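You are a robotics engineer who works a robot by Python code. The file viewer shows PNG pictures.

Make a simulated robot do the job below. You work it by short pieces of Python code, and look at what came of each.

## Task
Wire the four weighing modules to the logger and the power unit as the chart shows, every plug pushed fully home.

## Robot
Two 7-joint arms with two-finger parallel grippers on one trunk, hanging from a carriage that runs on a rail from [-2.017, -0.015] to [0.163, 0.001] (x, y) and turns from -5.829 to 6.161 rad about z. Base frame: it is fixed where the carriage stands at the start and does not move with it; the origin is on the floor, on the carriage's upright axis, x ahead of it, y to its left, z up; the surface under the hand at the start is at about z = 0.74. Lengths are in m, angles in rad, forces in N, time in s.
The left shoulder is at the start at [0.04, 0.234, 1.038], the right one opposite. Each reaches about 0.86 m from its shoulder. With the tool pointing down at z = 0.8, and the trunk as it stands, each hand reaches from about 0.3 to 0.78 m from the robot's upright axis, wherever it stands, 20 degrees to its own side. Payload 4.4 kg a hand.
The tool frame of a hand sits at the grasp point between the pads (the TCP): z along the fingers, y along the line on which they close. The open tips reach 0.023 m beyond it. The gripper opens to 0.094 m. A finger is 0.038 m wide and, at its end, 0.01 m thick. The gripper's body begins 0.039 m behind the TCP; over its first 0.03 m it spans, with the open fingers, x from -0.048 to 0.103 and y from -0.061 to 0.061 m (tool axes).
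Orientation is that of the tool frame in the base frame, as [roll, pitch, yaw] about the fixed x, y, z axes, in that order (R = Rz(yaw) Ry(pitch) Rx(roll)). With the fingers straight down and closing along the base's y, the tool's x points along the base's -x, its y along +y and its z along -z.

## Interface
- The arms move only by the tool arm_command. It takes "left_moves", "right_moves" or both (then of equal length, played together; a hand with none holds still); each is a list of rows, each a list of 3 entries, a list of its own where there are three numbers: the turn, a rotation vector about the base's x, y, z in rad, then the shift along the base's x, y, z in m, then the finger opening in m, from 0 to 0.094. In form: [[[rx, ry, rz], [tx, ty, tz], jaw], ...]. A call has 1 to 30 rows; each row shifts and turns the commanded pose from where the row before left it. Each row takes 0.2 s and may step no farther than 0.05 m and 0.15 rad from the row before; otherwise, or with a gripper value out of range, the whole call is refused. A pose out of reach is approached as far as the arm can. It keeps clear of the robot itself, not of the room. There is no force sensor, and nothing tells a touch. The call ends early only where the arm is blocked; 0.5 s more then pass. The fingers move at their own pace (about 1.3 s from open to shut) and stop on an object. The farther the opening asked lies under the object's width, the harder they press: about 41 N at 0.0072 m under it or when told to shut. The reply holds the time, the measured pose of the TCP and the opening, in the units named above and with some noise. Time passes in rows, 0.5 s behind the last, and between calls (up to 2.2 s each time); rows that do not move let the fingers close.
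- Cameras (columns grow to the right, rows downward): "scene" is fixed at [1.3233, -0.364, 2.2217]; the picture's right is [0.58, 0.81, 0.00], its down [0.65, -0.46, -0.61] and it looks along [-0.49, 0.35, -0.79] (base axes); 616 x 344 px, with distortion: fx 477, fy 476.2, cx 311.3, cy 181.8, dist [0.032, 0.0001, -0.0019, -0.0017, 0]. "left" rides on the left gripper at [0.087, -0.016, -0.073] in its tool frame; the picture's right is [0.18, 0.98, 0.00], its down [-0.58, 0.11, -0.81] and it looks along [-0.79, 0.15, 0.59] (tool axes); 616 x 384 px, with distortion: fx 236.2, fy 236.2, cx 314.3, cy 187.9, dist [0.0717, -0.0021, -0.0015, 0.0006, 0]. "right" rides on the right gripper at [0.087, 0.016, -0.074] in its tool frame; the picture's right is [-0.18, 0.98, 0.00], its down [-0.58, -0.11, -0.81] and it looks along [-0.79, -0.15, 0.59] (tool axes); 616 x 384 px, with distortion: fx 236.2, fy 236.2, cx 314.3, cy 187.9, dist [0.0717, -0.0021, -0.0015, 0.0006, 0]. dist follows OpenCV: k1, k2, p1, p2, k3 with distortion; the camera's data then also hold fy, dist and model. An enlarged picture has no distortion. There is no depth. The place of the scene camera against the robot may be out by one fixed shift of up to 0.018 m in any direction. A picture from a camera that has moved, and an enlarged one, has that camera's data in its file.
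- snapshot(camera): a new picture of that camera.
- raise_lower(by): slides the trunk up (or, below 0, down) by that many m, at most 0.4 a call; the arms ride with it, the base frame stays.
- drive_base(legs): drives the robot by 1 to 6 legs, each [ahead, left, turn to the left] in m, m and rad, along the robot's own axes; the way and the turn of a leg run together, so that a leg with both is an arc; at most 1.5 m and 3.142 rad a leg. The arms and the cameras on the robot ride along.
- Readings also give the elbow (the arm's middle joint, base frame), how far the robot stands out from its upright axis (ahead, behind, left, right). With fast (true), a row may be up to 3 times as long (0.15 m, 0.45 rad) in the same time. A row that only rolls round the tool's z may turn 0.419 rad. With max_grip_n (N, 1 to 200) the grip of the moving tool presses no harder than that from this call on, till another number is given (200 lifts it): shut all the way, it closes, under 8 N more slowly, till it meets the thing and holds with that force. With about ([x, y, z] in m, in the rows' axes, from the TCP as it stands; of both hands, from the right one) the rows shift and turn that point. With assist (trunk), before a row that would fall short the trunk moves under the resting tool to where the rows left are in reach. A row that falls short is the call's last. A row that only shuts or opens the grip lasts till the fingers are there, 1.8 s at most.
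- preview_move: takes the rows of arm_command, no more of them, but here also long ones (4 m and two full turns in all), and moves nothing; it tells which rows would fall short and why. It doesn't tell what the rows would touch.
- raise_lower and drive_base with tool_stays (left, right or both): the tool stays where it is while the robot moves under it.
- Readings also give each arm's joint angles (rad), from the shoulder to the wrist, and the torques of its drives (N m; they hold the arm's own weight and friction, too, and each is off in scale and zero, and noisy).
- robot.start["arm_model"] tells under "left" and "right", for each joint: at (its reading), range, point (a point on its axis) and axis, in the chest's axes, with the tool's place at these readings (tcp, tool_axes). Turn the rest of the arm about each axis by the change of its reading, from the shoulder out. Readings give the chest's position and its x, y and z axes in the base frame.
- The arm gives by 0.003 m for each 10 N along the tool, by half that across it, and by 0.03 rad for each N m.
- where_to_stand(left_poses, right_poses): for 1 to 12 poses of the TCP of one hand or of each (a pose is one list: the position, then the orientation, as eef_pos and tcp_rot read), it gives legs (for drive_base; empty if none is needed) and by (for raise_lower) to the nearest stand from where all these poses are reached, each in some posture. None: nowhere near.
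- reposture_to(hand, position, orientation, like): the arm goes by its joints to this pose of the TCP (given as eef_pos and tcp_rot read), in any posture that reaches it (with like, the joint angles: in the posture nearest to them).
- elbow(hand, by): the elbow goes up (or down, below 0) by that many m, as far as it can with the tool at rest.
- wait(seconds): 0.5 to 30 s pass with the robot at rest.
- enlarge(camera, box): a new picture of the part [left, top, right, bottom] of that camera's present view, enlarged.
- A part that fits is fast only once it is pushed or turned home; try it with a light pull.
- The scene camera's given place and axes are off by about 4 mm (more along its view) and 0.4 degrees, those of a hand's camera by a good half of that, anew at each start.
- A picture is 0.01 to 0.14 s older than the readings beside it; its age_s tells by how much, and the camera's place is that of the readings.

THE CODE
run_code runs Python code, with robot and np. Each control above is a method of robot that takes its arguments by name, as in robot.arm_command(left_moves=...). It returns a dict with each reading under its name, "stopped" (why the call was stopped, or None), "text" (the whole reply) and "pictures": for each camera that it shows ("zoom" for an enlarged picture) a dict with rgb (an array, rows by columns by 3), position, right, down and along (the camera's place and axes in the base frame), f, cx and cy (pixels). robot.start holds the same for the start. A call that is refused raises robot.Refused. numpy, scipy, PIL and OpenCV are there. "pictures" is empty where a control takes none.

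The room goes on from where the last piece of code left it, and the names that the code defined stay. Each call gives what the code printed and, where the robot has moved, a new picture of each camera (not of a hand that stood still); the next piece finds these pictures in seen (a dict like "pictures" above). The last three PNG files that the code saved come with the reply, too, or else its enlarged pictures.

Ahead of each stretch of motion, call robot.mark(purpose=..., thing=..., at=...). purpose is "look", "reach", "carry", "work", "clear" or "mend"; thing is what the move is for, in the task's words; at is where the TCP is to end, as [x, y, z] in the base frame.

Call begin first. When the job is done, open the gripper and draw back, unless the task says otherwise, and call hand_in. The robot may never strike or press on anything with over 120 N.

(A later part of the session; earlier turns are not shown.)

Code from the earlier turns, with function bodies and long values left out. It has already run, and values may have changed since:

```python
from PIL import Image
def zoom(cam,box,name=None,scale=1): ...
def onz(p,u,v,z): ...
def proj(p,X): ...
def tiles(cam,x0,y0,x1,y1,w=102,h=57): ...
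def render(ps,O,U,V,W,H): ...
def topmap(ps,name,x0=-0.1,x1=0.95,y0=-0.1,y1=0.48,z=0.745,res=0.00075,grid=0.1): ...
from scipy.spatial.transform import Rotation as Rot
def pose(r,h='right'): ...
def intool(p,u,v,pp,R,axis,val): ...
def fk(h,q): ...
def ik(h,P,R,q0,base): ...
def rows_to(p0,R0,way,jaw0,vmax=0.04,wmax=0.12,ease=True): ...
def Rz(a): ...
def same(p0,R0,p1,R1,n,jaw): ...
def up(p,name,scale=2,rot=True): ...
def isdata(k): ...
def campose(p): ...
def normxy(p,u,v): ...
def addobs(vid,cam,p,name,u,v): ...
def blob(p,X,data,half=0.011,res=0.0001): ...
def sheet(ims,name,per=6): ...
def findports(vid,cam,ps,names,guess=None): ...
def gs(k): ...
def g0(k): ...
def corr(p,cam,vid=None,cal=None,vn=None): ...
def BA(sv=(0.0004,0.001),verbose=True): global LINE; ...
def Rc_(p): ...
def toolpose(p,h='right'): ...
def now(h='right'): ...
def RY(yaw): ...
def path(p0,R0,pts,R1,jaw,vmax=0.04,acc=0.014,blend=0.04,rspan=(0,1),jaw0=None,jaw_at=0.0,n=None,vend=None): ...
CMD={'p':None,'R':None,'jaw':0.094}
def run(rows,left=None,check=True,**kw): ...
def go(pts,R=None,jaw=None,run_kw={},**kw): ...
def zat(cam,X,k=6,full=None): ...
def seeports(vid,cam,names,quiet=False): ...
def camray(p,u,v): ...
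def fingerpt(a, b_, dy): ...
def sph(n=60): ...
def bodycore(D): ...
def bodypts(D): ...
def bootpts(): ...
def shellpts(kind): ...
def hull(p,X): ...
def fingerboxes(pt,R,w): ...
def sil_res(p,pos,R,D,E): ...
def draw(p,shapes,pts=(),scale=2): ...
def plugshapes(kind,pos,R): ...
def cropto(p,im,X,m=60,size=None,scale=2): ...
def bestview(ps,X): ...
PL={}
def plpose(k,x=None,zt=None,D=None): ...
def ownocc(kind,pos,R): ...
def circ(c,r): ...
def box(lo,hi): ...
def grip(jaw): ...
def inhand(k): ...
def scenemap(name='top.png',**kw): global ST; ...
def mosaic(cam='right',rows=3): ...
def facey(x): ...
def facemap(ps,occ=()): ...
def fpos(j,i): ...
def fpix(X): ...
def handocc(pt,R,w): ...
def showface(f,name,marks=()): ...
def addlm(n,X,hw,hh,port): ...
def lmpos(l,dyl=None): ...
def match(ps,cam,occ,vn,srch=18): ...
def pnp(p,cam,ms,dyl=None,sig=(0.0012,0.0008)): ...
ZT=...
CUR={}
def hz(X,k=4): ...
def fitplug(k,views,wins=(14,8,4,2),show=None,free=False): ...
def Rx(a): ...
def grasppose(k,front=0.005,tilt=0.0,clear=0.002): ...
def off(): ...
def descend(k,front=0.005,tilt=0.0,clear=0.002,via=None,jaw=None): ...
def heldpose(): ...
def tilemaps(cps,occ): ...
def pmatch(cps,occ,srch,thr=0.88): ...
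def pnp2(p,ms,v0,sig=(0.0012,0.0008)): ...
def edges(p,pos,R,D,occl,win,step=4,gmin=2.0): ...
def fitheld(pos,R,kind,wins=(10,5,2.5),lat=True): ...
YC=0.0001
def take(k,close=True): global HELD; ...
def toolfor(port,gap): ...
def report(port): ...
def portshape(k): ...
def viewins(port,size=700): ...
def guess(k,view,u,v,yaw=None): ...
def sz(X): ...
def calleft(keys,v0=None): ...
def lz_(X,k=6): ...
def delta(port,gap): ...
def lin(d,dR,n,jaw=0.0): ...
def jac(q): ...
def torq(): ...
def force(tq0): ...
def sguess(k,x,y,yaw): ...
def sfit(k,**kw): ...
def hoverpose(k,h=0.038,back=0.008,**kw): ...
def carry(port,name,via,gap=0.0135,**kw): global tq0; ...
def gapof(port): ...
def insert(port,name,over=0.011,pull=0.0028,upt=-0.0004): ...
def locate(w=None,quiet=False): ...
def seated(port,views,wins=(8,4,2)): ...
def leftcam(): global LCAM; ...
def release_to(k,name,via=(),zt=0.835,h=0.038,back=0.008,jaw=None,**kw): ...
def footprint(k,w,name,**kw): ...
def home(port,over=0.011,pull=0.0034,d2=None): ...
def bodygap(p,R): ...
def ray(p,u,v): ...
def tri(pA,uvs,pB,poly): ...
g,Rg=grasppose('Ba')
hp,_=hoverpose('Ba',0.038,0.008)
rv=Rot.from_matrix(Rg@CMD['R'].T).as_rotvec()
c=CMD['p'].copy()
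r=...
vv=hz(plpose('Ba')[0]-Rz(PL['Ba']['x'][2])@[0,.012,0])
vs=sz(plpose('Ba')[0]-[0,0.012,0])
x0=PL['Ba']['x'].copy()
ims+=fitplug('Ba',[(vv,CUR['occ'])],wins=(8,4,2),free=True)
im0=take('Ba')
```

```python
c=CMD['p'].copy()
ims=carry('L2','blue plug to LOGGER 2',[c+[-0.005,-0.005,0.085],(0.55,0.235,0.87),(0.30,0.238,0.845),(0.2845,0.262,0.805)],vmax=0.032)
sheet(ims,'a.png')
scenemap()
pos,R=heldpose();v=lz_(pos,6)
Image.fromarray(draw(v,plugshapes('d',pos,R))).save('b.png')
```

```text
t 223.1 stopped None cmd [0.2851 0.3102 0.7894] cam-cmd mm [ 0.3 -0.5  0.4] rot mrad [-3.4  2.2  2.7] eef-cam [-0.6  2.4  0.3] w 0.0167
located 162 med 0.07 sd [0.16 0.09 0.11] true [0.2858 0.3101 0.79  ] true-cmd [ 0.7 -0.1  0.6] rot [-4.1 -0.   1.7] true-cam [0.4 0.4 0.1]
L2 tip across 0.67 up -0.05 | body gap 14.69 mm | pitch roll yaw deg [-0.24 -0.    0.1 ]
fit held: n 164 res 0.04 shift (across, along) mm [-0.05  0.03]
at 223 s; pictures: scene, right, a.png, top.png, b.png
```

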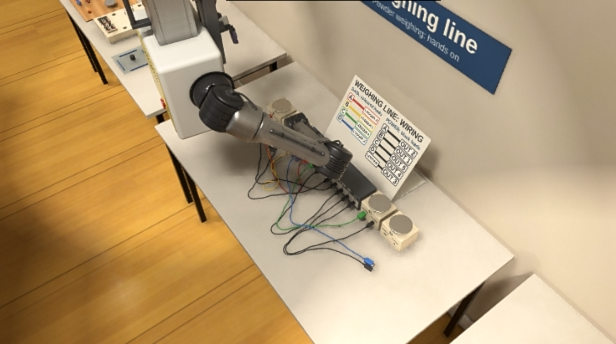

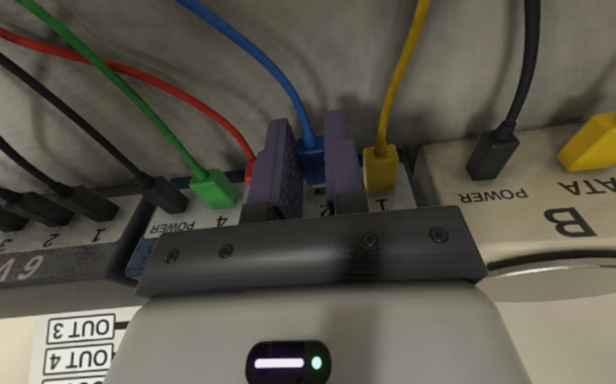

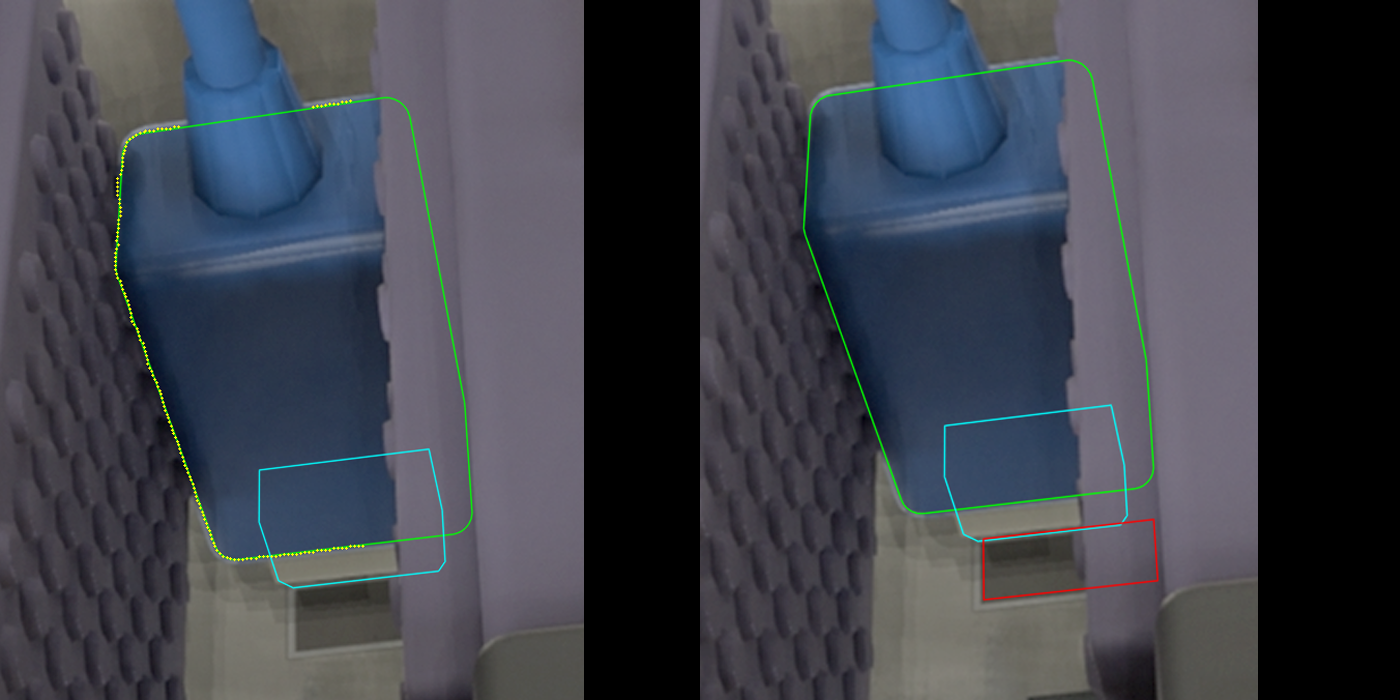

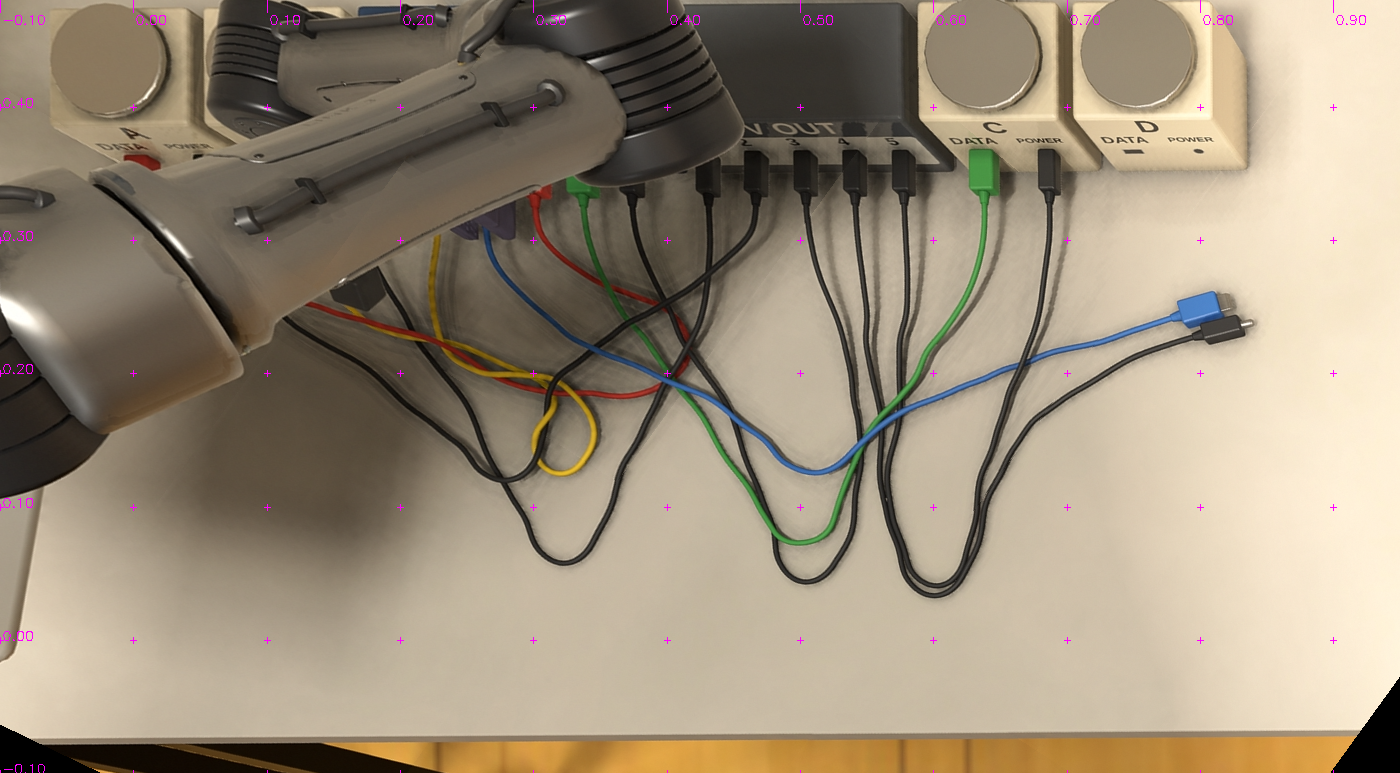

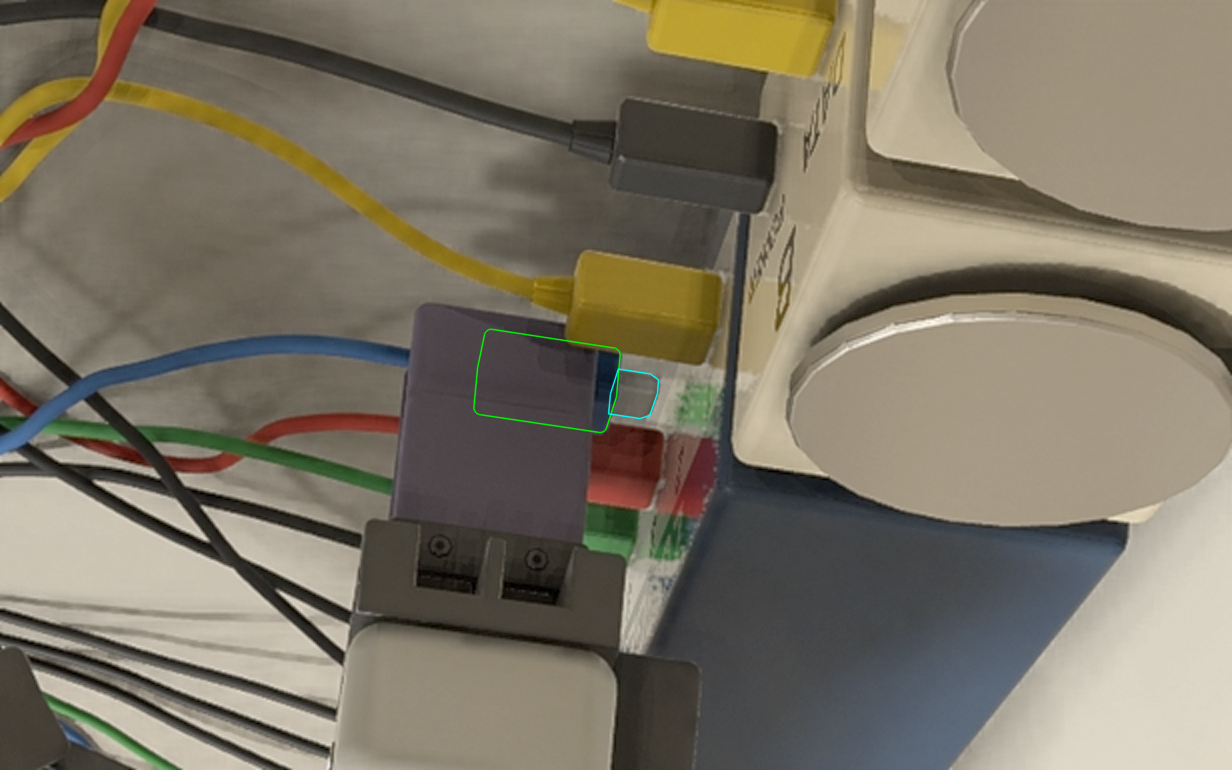

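```python
ok=insert('L2','blue plug into LOGGER 2',upt=-0.0002)
print(ok)
scenemap()
sguess('Bb',0.80,0.248,-76);sguess('K3b',0.817,0.233,-76)
ims=sfit('Bb')+sfit('K3b');sheet(ims,'a.png')
up(sz([0.79,0.25,ZT+0.006]),'b.png')
```

```text
L2 tip across 0.67 up -0.05 | body gap 14.69 mm | pitch roll yaw deg [-0.24 -0.    0.1 ]
t 224.1 stopped None cmd [0.2843 0.3234 0.7893] cam-cmd mm [-0.4 -5.6  0.7] rot mrad [-7.4  0.4  3.3] eef-cam [-1.   1.6  0.5] w 0.0167
L2 tip across 0.07 up -0.23 | body gap 5.69 mm | pitch roll yaw deg [-0.45 -0.    0.15]
force on plug N [-1.   6.5 -2.5]
t 225.0 stopped None cmd [0.2842 0.3367 0.7893] cam-cmd mm [ -0.1 -11.4   0.2] rot mrad [-18.6  -0.9   6. ] eef-cam [0.2 0.4 1.8] w 0.0167
L2 tip across -0.08 up -0.26 | body gap -0.74 mm | pitch roll yaw deg [-0.19 -0.05  0.34]
force on plug N [-2.  18.6 -7.3]
fit held: n 163 res 0.05 shift (across, along) mm [-0.   0.1]
seat figure -0.58 (home is about -0.5)
t 225.9 stopped None cmd [0.2843 0.3229 0.7893] cam-cmd mm [-0.7  2.4  0.3] rot mrad [1.5 0.4 2.8] eef-cam [0.7 0.4 1.7] w 0.0167
L2 tip across -0.06 up -0.18 | body gap -0.68 mm | pitch roll yaw deg [ 0.06 -0.1   0.18]
force on plug N [-0.7 -1.3 -2.5]
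HOLDS
True
Bb [0.8098 0.2494] yaw -76.0 n [39] med res 0.13 
K3b [0.8317 0.2357] yaw -76.0 n [39] med res 0.07
at 226 s; pictures: scene, right, top.png, a.png, b.png
```

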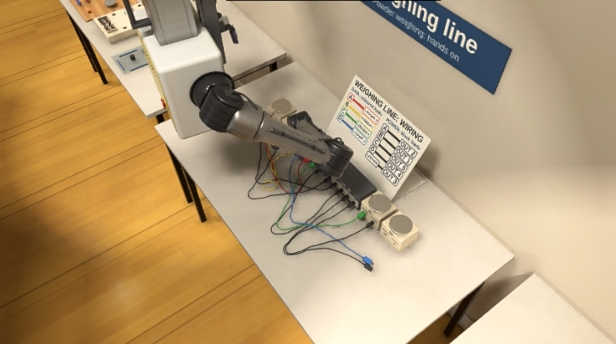

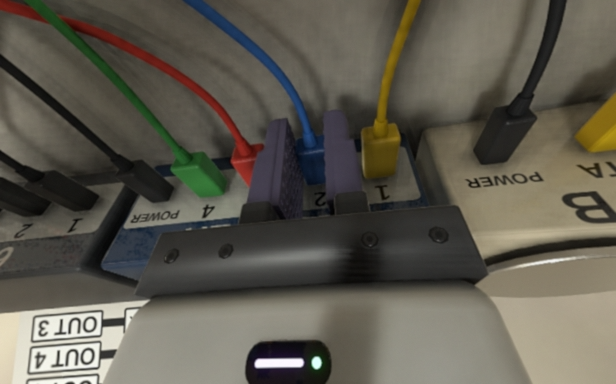

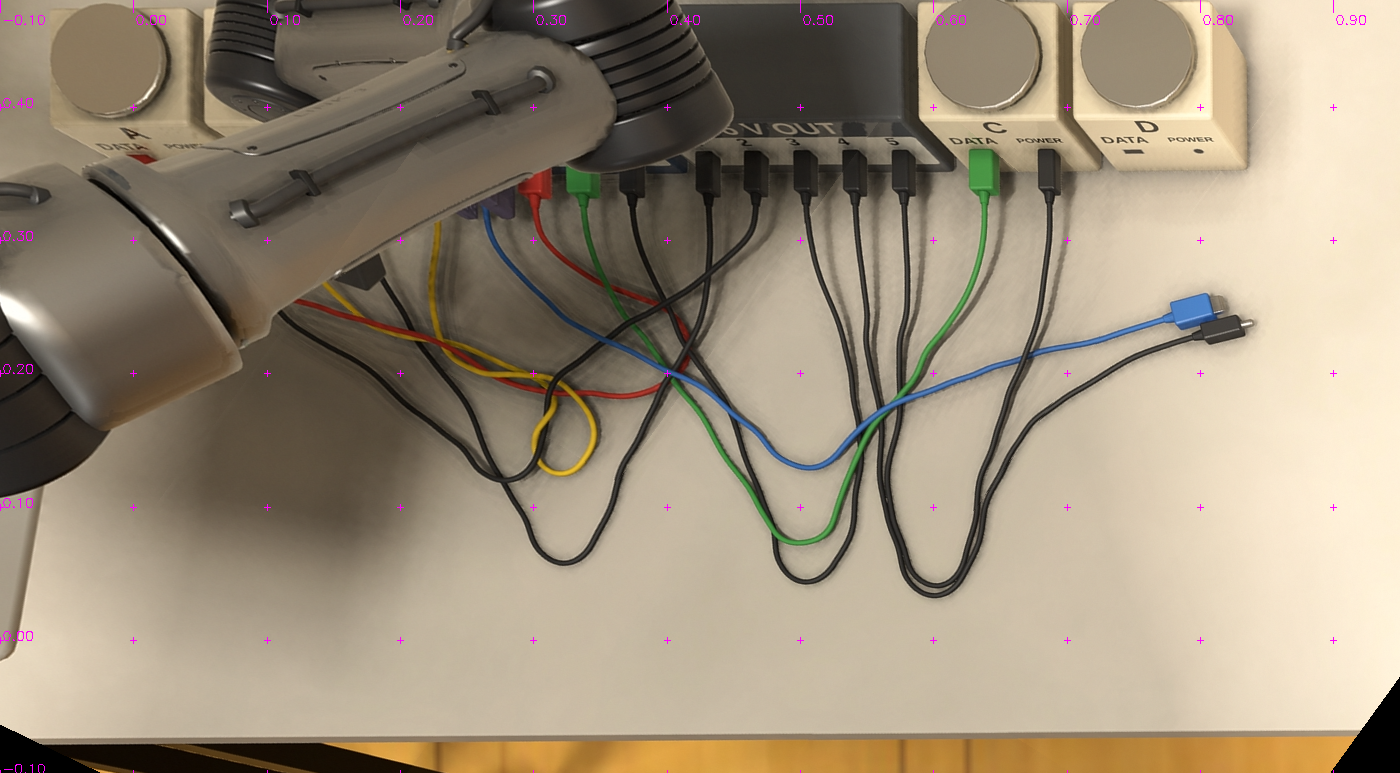

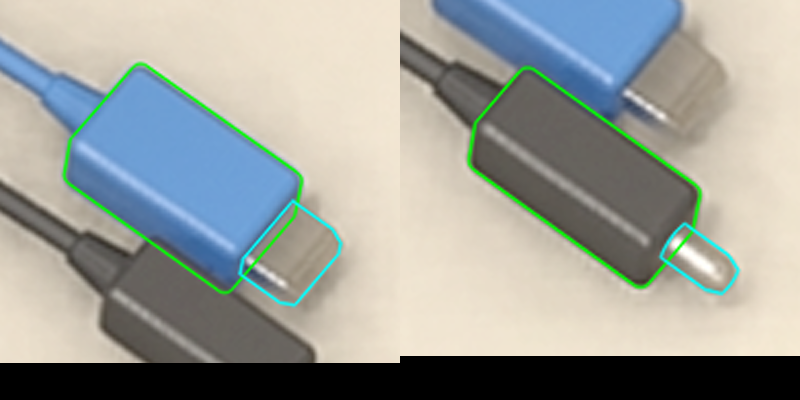

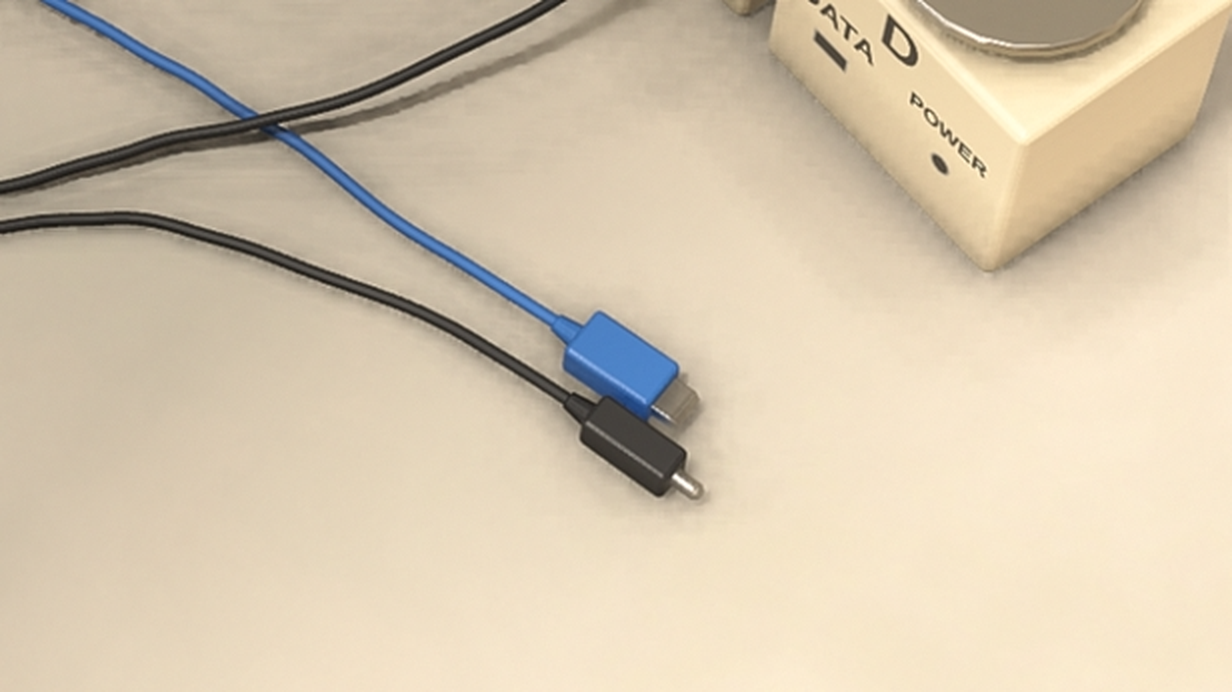

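```python
g,Rg=grasppose('Bb');print(g,bodygap(g,Rg))
hp,_=hoverpose('Bb',0.038,0.028)
rv=Rot.from_matrix(Rg@CMD['R'].T).as_rotvec();c=CMD['p'].copy()
g2,R2=grasppose('K3b')
r=robot.preview_move(right_moves=[[[0,0,0],[0,-0.008,0.045],0.028],[rv.tolist(),(hp-c-[0,-0.008,0.045]).tolist(),0.028],[[0,0,0],(g-hp).tolist(),0.028],[[0,0,0],(g2-g+[0.015,0,0]).tolist(),0.028]])
print(r['text'])
r0=robot.snapshot(camera='right');print({k:v for k,v in r0.items() if k not in('pictures','text')})
print(r0['text'][:1500])
```

```text
[0.7865 0.2437 0.7636] (array([113.1,  82. , 153. ,  51.9, 125.7,  83. , 113.1,  82. ]), array([0.808, 0.808, 0.803, 0.803, 0.741, 0.741, 0.803, 0.803]))
every row is in reach
{'stopped': None, 'taken': ''}
taken
at 226 s; pictures: scene
```

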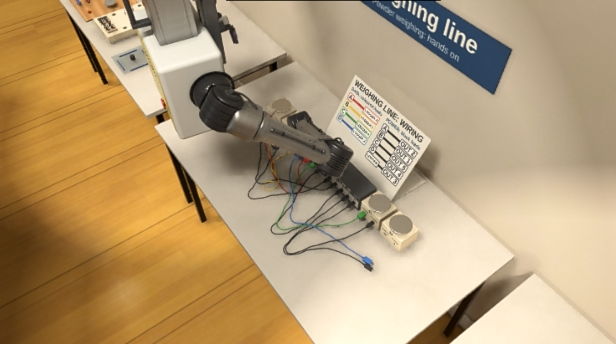

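```python
ims=release_to('Bb','blue plug for module D DATA',via=[(0.38,0.28,0.84)],zt=0.838,h=0.034,back=0.028,jaw=0.026)
v=hz(plpose('K3b')[0]-Rz(PL['K3b']['x'][2])@[0,.012,0])
sheet(ims,'a.png')
g,Rg=grasppose('Bb');Rb_=Rz(PL['Bb']['x'][2]);f_=Rb_[:,1];r_=Rb_[:,0]
v=hz(g-f_*0.02-[0,0,0.02],2.2)
sh=[(b_[b_[:,2]<g[2]-0.015],(255,0,255)) for b_ in fingerboxes(g,Rg,0.026)[0:4:2]]
g1=g-f_*0.028-r_*0.008
sh+=[(b_[b_[:,2]<g[2]-0.015],(0,255,0)) for b_ in fingerboxes(g1,Rg,0.026)[0:4:2]]
Image.fromarray(draw(v,sh)).save('b.png')
up(sz([0.79,0.25,ZT+0.006]),'c.png')
```

```text
t 226.8 stopped None cmd [0.2843 0.3229 0.7893] cam-cmd mm [-2.   0.6  0.9] rot mrad [-4.7  7.   3.3] eef-cam [1.1 0.4 1. ] w 0.0256
t 230.6 stopped None cmd [0.7593 0.2369 0.7976] cam-cmd mm [-1.7  1.3  0.2] rot mrad [3.7 6.8 2.5] eef-cam [0.4 0.1 0.5] w 0.0256
located 2 med -1.00 sd [1.2 1.2 1.2] true [0.7576 0.2382 0.7977] true-cmd [-1.7  1.3  0.2] rot [3.7 6.8 2.5] true-cam [0. 0. 0.]
Bb [0.8082 0.2528] yaw -71.5 n [56] med res 0.06
at 231 s; pictures: scene, right, a.png, b.png, c.png
```

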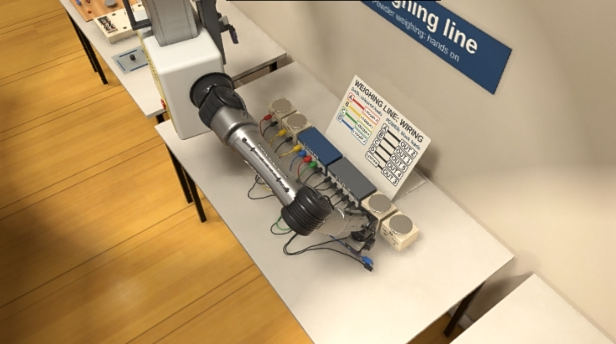

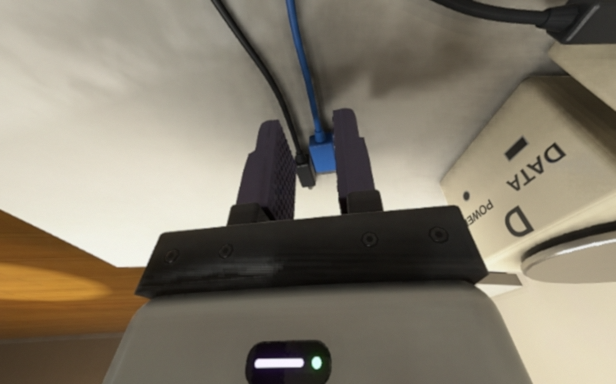

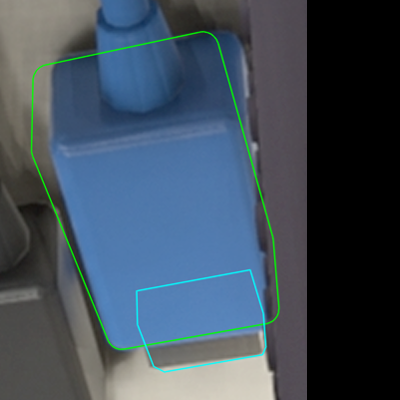

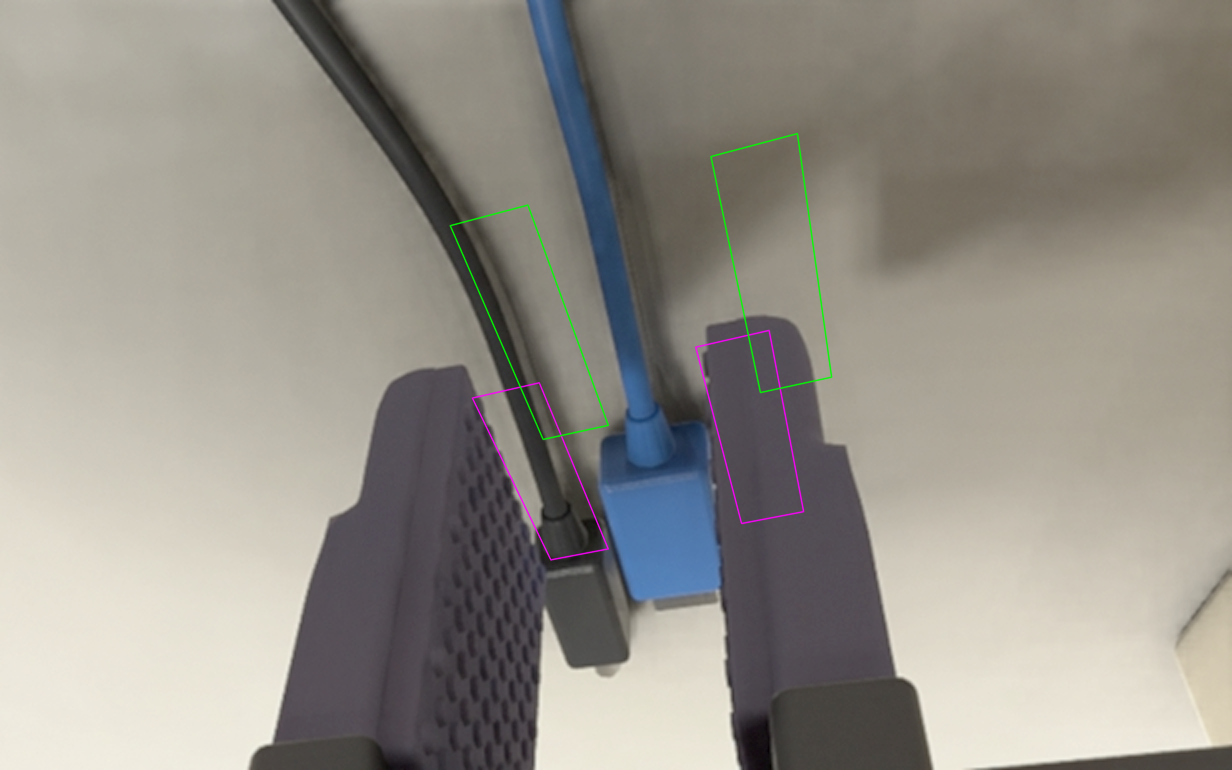

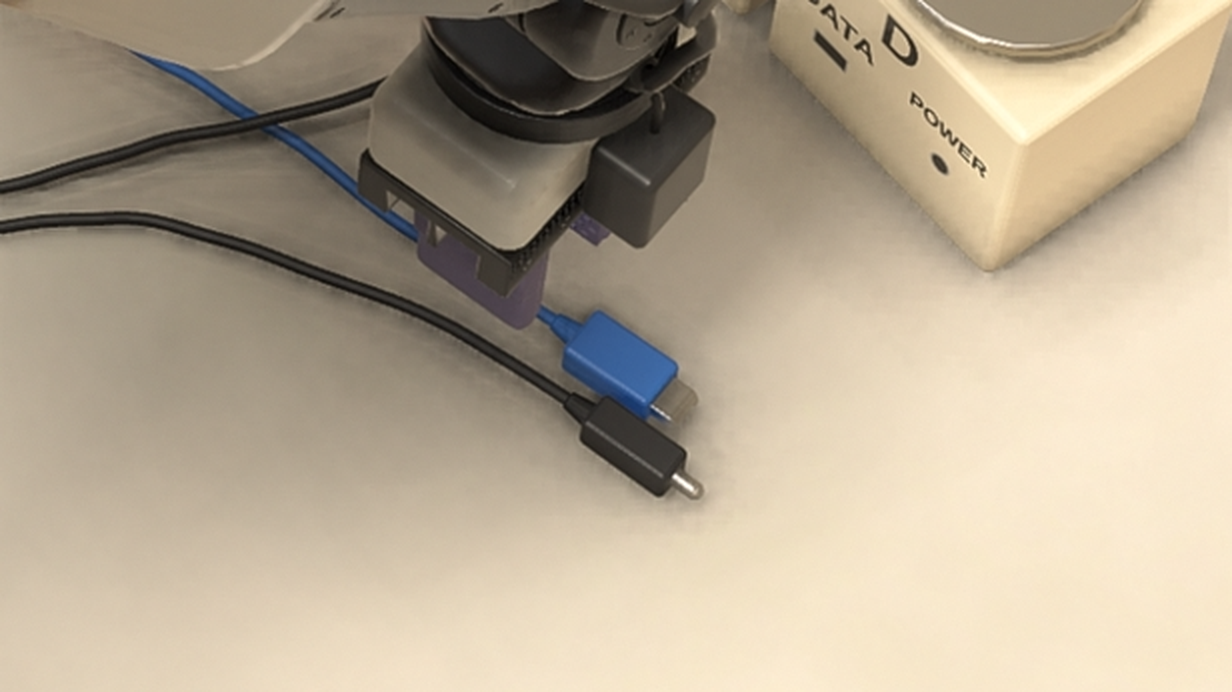

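```python
vv=hz(plpose('Bb')[0]-Rz(PL['Bb']['x'][2])@[-0.005,.010,0])
PL['Bb']['x']=np.array([0.8085,0.2522,np.radians(-78)])
ims=fitplug('Bb',[(vv,CUR['occ'])],wins=(10,6,4,2))
PL['K3b']['x']=np.array([0.8305,0.2385,np.radians(-76)])
ims+=fitplug('K3b',[(vv,CUR['occ'])],wins=(14,8,4,2))
sheet(ims,'a.png')
Image.fromarray(draw(vv,plugshapes('d',*plpose('Bb'))+plugshapes('p',*plpose('K3b')))).save('b.png')
```

```text
Bb [0.8083 0.2533] yaw -73.7 n [61] med res 0.07 
K3b [0.8306 0.2389] yaw -79.4 n [68] med res 0.12 
at 231 s; pictures: a.png, b.png
```

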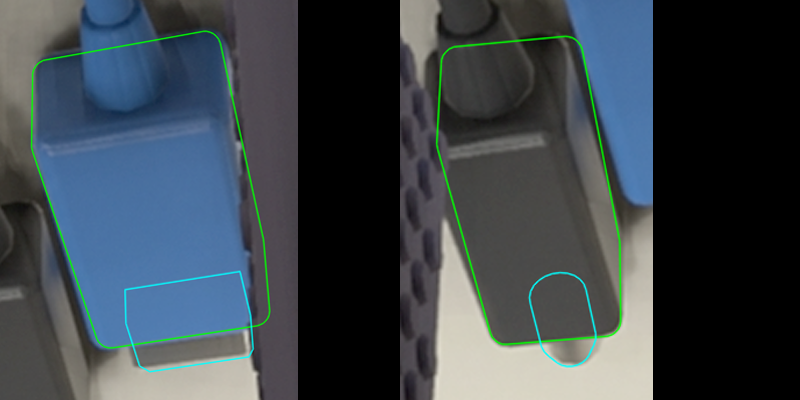

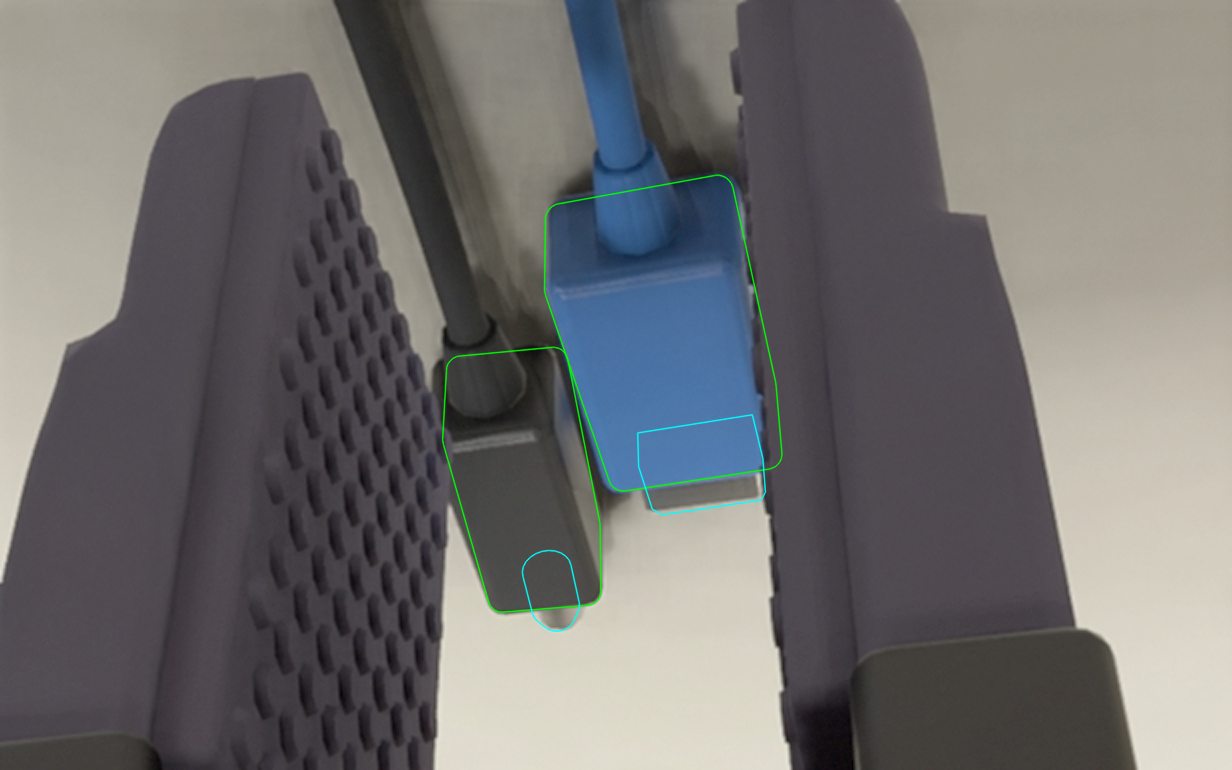

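```python
PL['Bb']['x']=np.array([0.8085,0.2527,np.radians(-76)])
g,Rg=grasppose('Bb',clear=0.002);Rb_=Rz(PL['Bb']['x'][2]);f_=Rb_[:,1];r_=Rb_[:,0]
v=hz(g-f_*0.015-[0,0,0.02],3)
sh=[(b_[b_[:,2]<g[2]-0.015],(255,0,255)) for b_ in fingerboxes(g,Rg,0.026)[0:4:2]]
g1=g-f_*0.028-r_*0.008
sh+=[(b_[b_[:,2]<g[2]-0.015],(0,255,0)) for b_ in fingerboxes(g1,Rg,0.026)[0:4:2]]
Image.fromarray(draw(v,sh+plugshapes('d',*plpose('Bb')))).save('b.png')
print(off())
```

```text
[ 0.0017 -0.0013 -0.0002]
at 231 s; pictures: b.png
```

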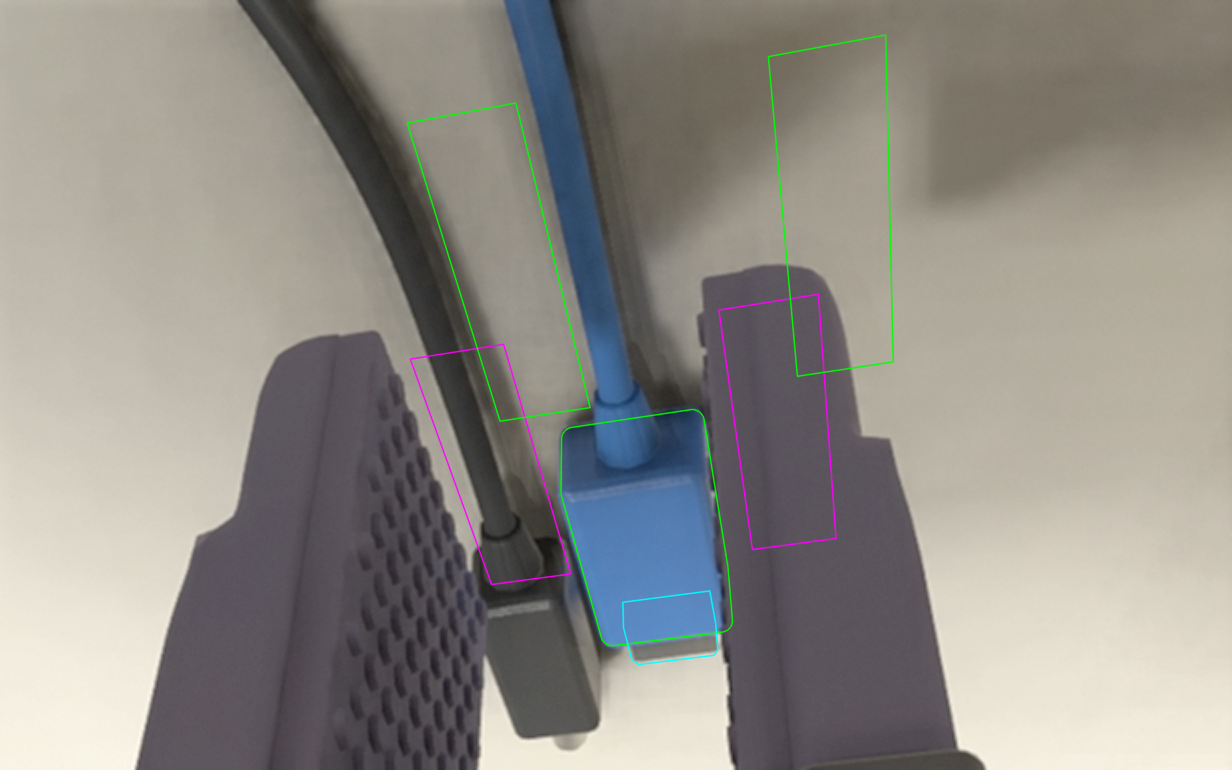

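```python
o=off();gc=g-Rg@np.array([0,YC,0])+o
p1=gc-f_*0.029-r_*0.0075
go([p1+[0,0,0.014],p1,gc-f_*0.028+r_*0.0005,gc],Rg,vmax=0.014,acc=0.008,vend=0.004,rspan=(0,0.3),blend=0.005)
locate()
vv=hz(plpose('Bb')[0]-f_*0.012,4)
ims=fitplug('Bb',[(vv,CUR['occ'])],wins=(10,6,4,2))
Image.fromarray(draw(vv,plugshapes('d',*plpose('Bb')))).save('b.png')
up(sz([0.79,0.25,ZT+0.006]),'c.png')
print(CUR['R'].T@(plpose('Bb')[0]-CUR['p']))
```

```text
t 232.5 stopped None cmd [0.787  0.2455 0.7634] cam-cmd mm [ 0.7  0.3 -0. ] rot mrad [1.3 5.1 0.9] eef-cam [ 0.3 -0.2  0.1] w 0.0256
located 82 med 0.03 sd [0.16 0.21 0.15] true [0.7882 0.2437 0.7628] true-cmd [ 1.2 -1.7 -0.6] rot [1.3 5.4 0.8] true-cam [ 0.5 -2.1 -0.5]
Bb [0.8095 0.2531] yaw -75.9 n [33] med res 0.04 
[-0.0231  0.0039  0.0181]
at 233 s; pictures: scene, right, b.png, c.png
```

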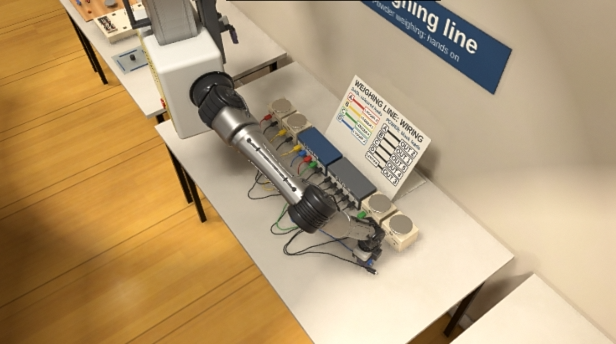

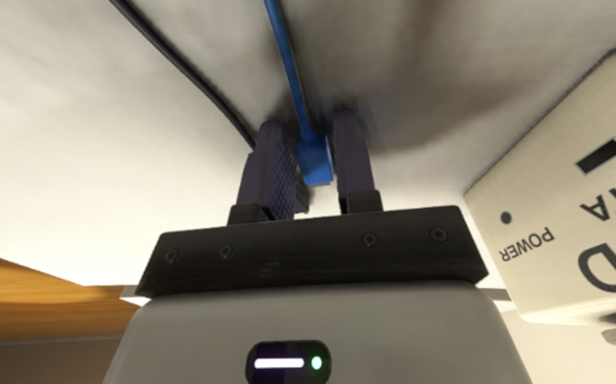

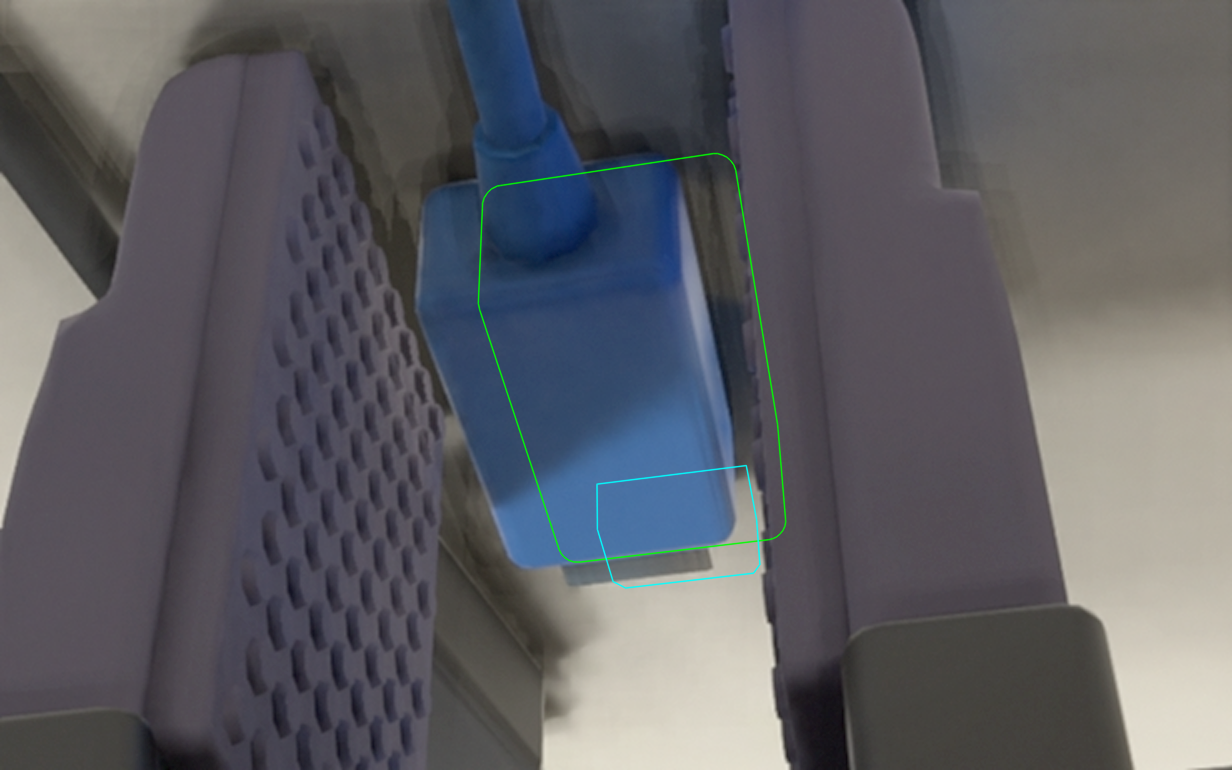

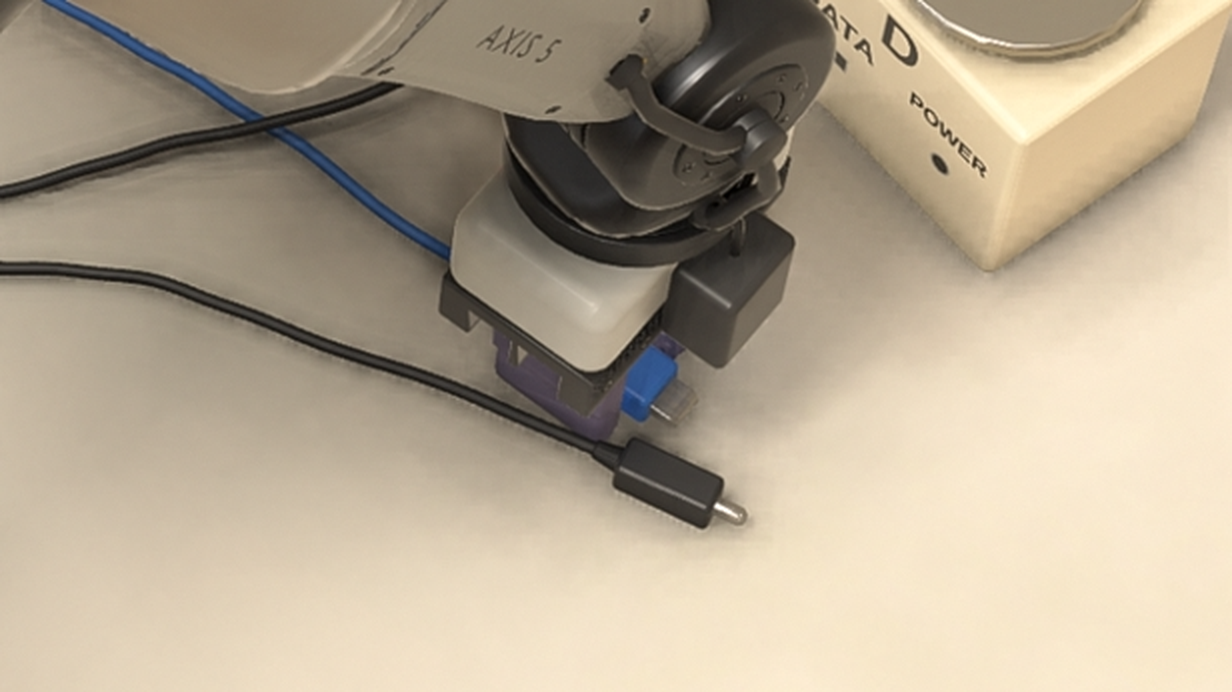

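```python
im0=take('Bb')
Image.fromarray(im0).save('b.png') if isinstance(im0,np.ndarray) else sheet([im0],'b.png')
c=CMD['p'].copy()
ims=carry('Dd','blue plug to module D DATA',[c+[-0.003,0.002,0.035],(0.764,0.262,0.802)],rspan=(0.15,0.8))
sheet(ims,'a.png')
pos,R=heldpose();v=sz(pos)
Image.fromarray(draw(v,plugshapes('d',pos,R))).save('c.png')
```

```text
t 233.3 stopped None cmd [0.787  0.2455 0.7634] cam-cmd mm [ 0.7  0.2 -0.1] rot mrad [1.  4.7 1. ] eef-cam [ 0.3 -0.3  0.1] w 0.0168
located 82 med 0.02 sd [0.16 0.21 0.15] true [0.7881 0.2436 0.7628] true-cmd [ 1.2 -1.8 -0.6] rot [1.  5.  0.9] true-cam [ 0.5 -2.1 -0.5]
fit held: n 168 res 0.11 shift (across, along) mm [-0.11 -0.16]
held [-22.99   0.21  18.01]
t 237.7 stopped None cmd [0.7614 0.3149 0.7889] cam-cmd mm [-0.9 -0.7  0.7] rot mrad [-4.3  2.5  3.3] eef-cam [0.8 1.  0.7] w 0.0168
located 56 med 0.04 sd [0.14 0.17 0.15] true [0.761  0.3138 0.7891] true-cmd [-0.4 -1.1  0.1] rot [-4.3  1.9  3.4] true-cam [ 0.5 -0.5 -0.6]
Dd tip across -0.51 up -0.49 | body gap 15.67 mm | pitch roll yaw deg [-0.24  0.11  0.19]
fit held: n 169 res 0.07 shift (across, along) mm [-0.09 -0.17]
at 238 s; pictures: scene, right, b.png, a.png, c.png
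```

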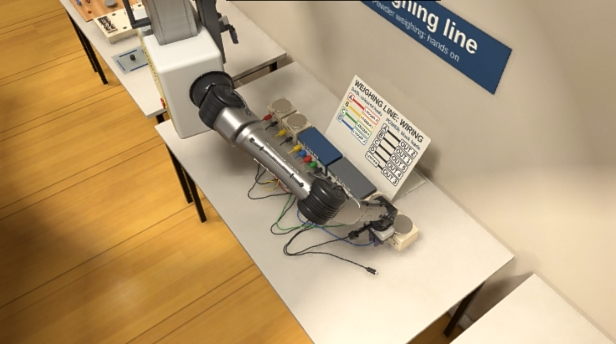

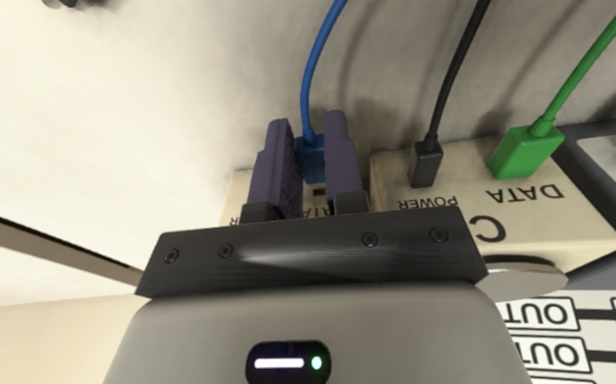

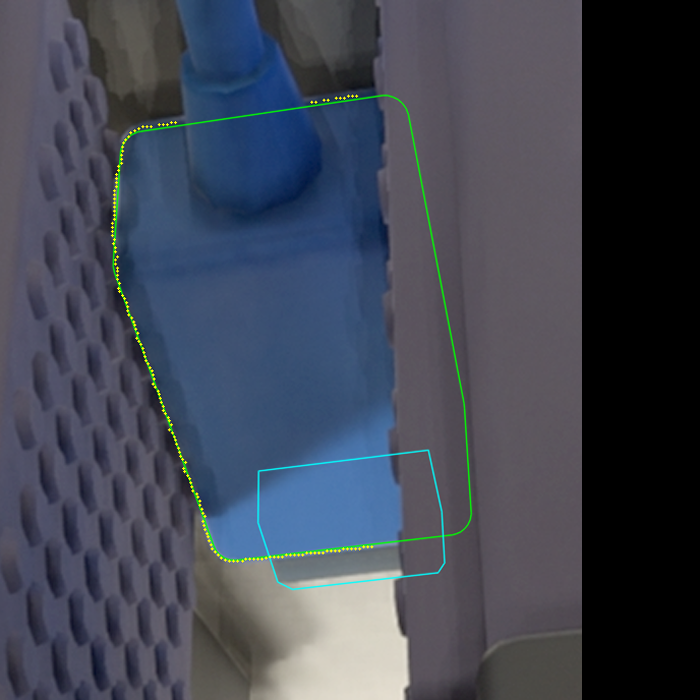

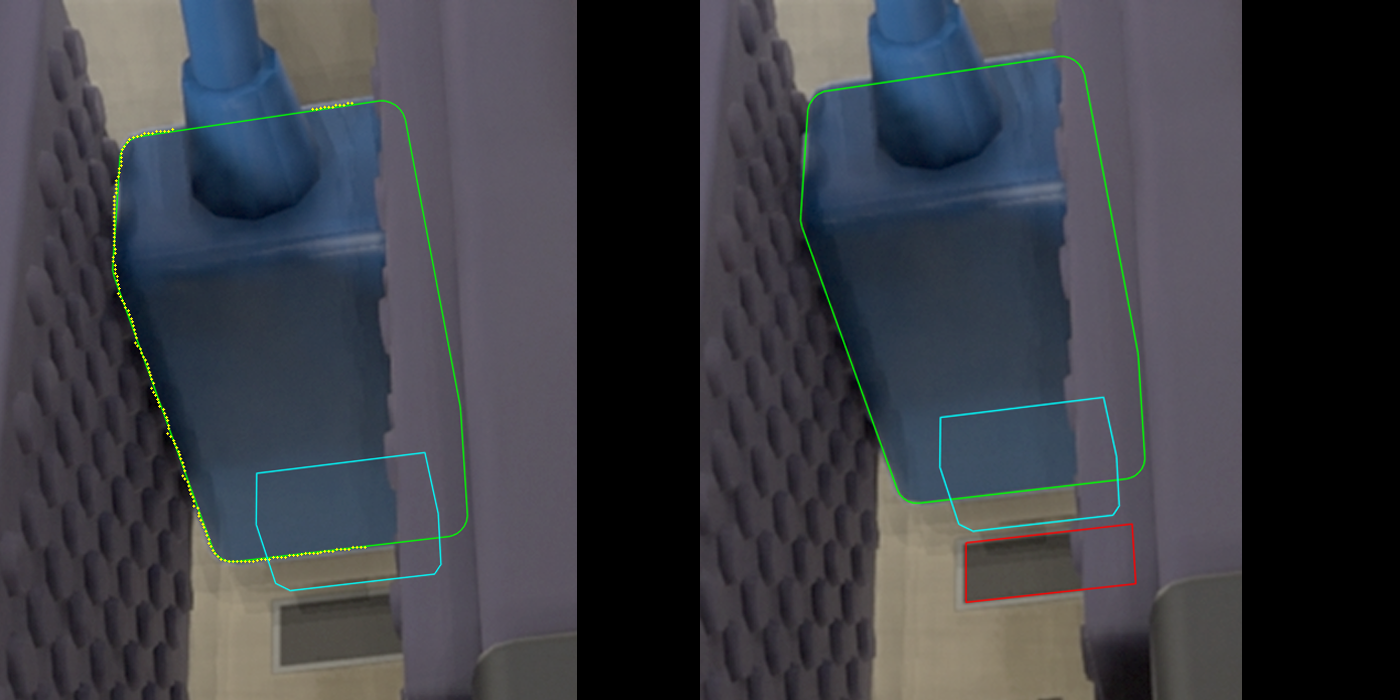

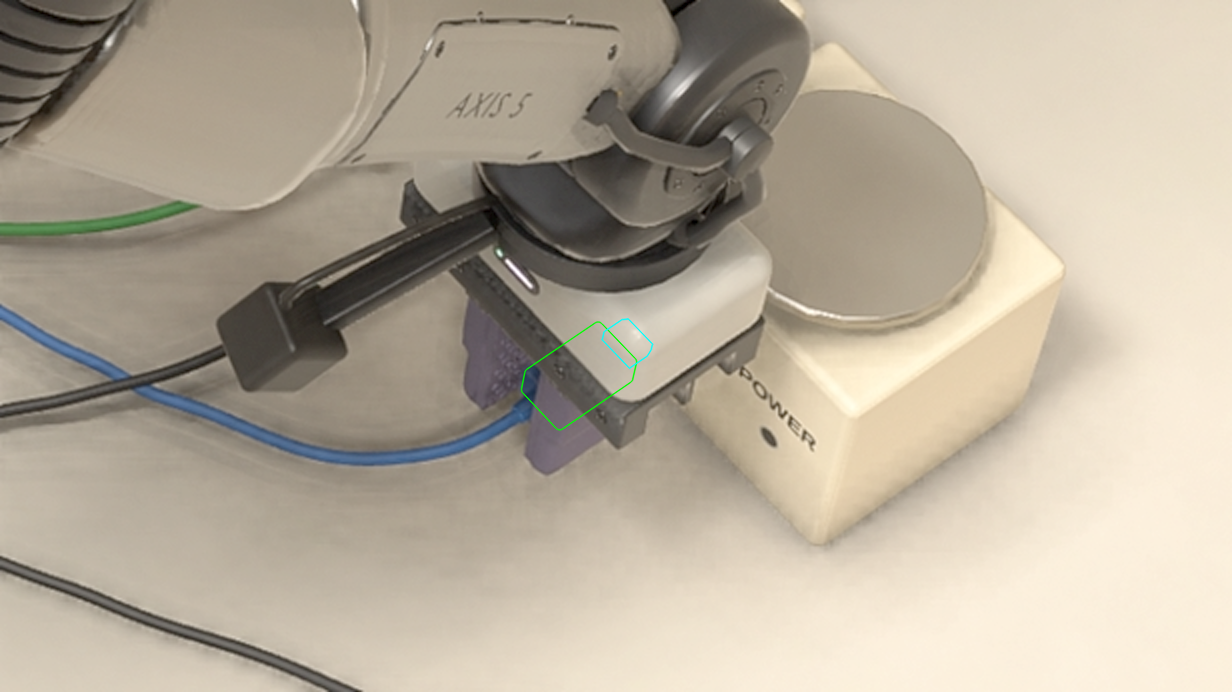

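```python
va=lz_([0.057,0.395,0.825],5);vs=sz([0.057,0.395,0.825])
def circ(c,r): 
    t=np.linspace(0,2*np.pi,80);return np.c_[c[0]+r*np.cos(t),c[1]+r*np.sin(t),np.full(80,c[2])]
up(va,'a.png');up(vs,'b.png')
```

```text
at 238 s; pictures: a.png, b.png
```

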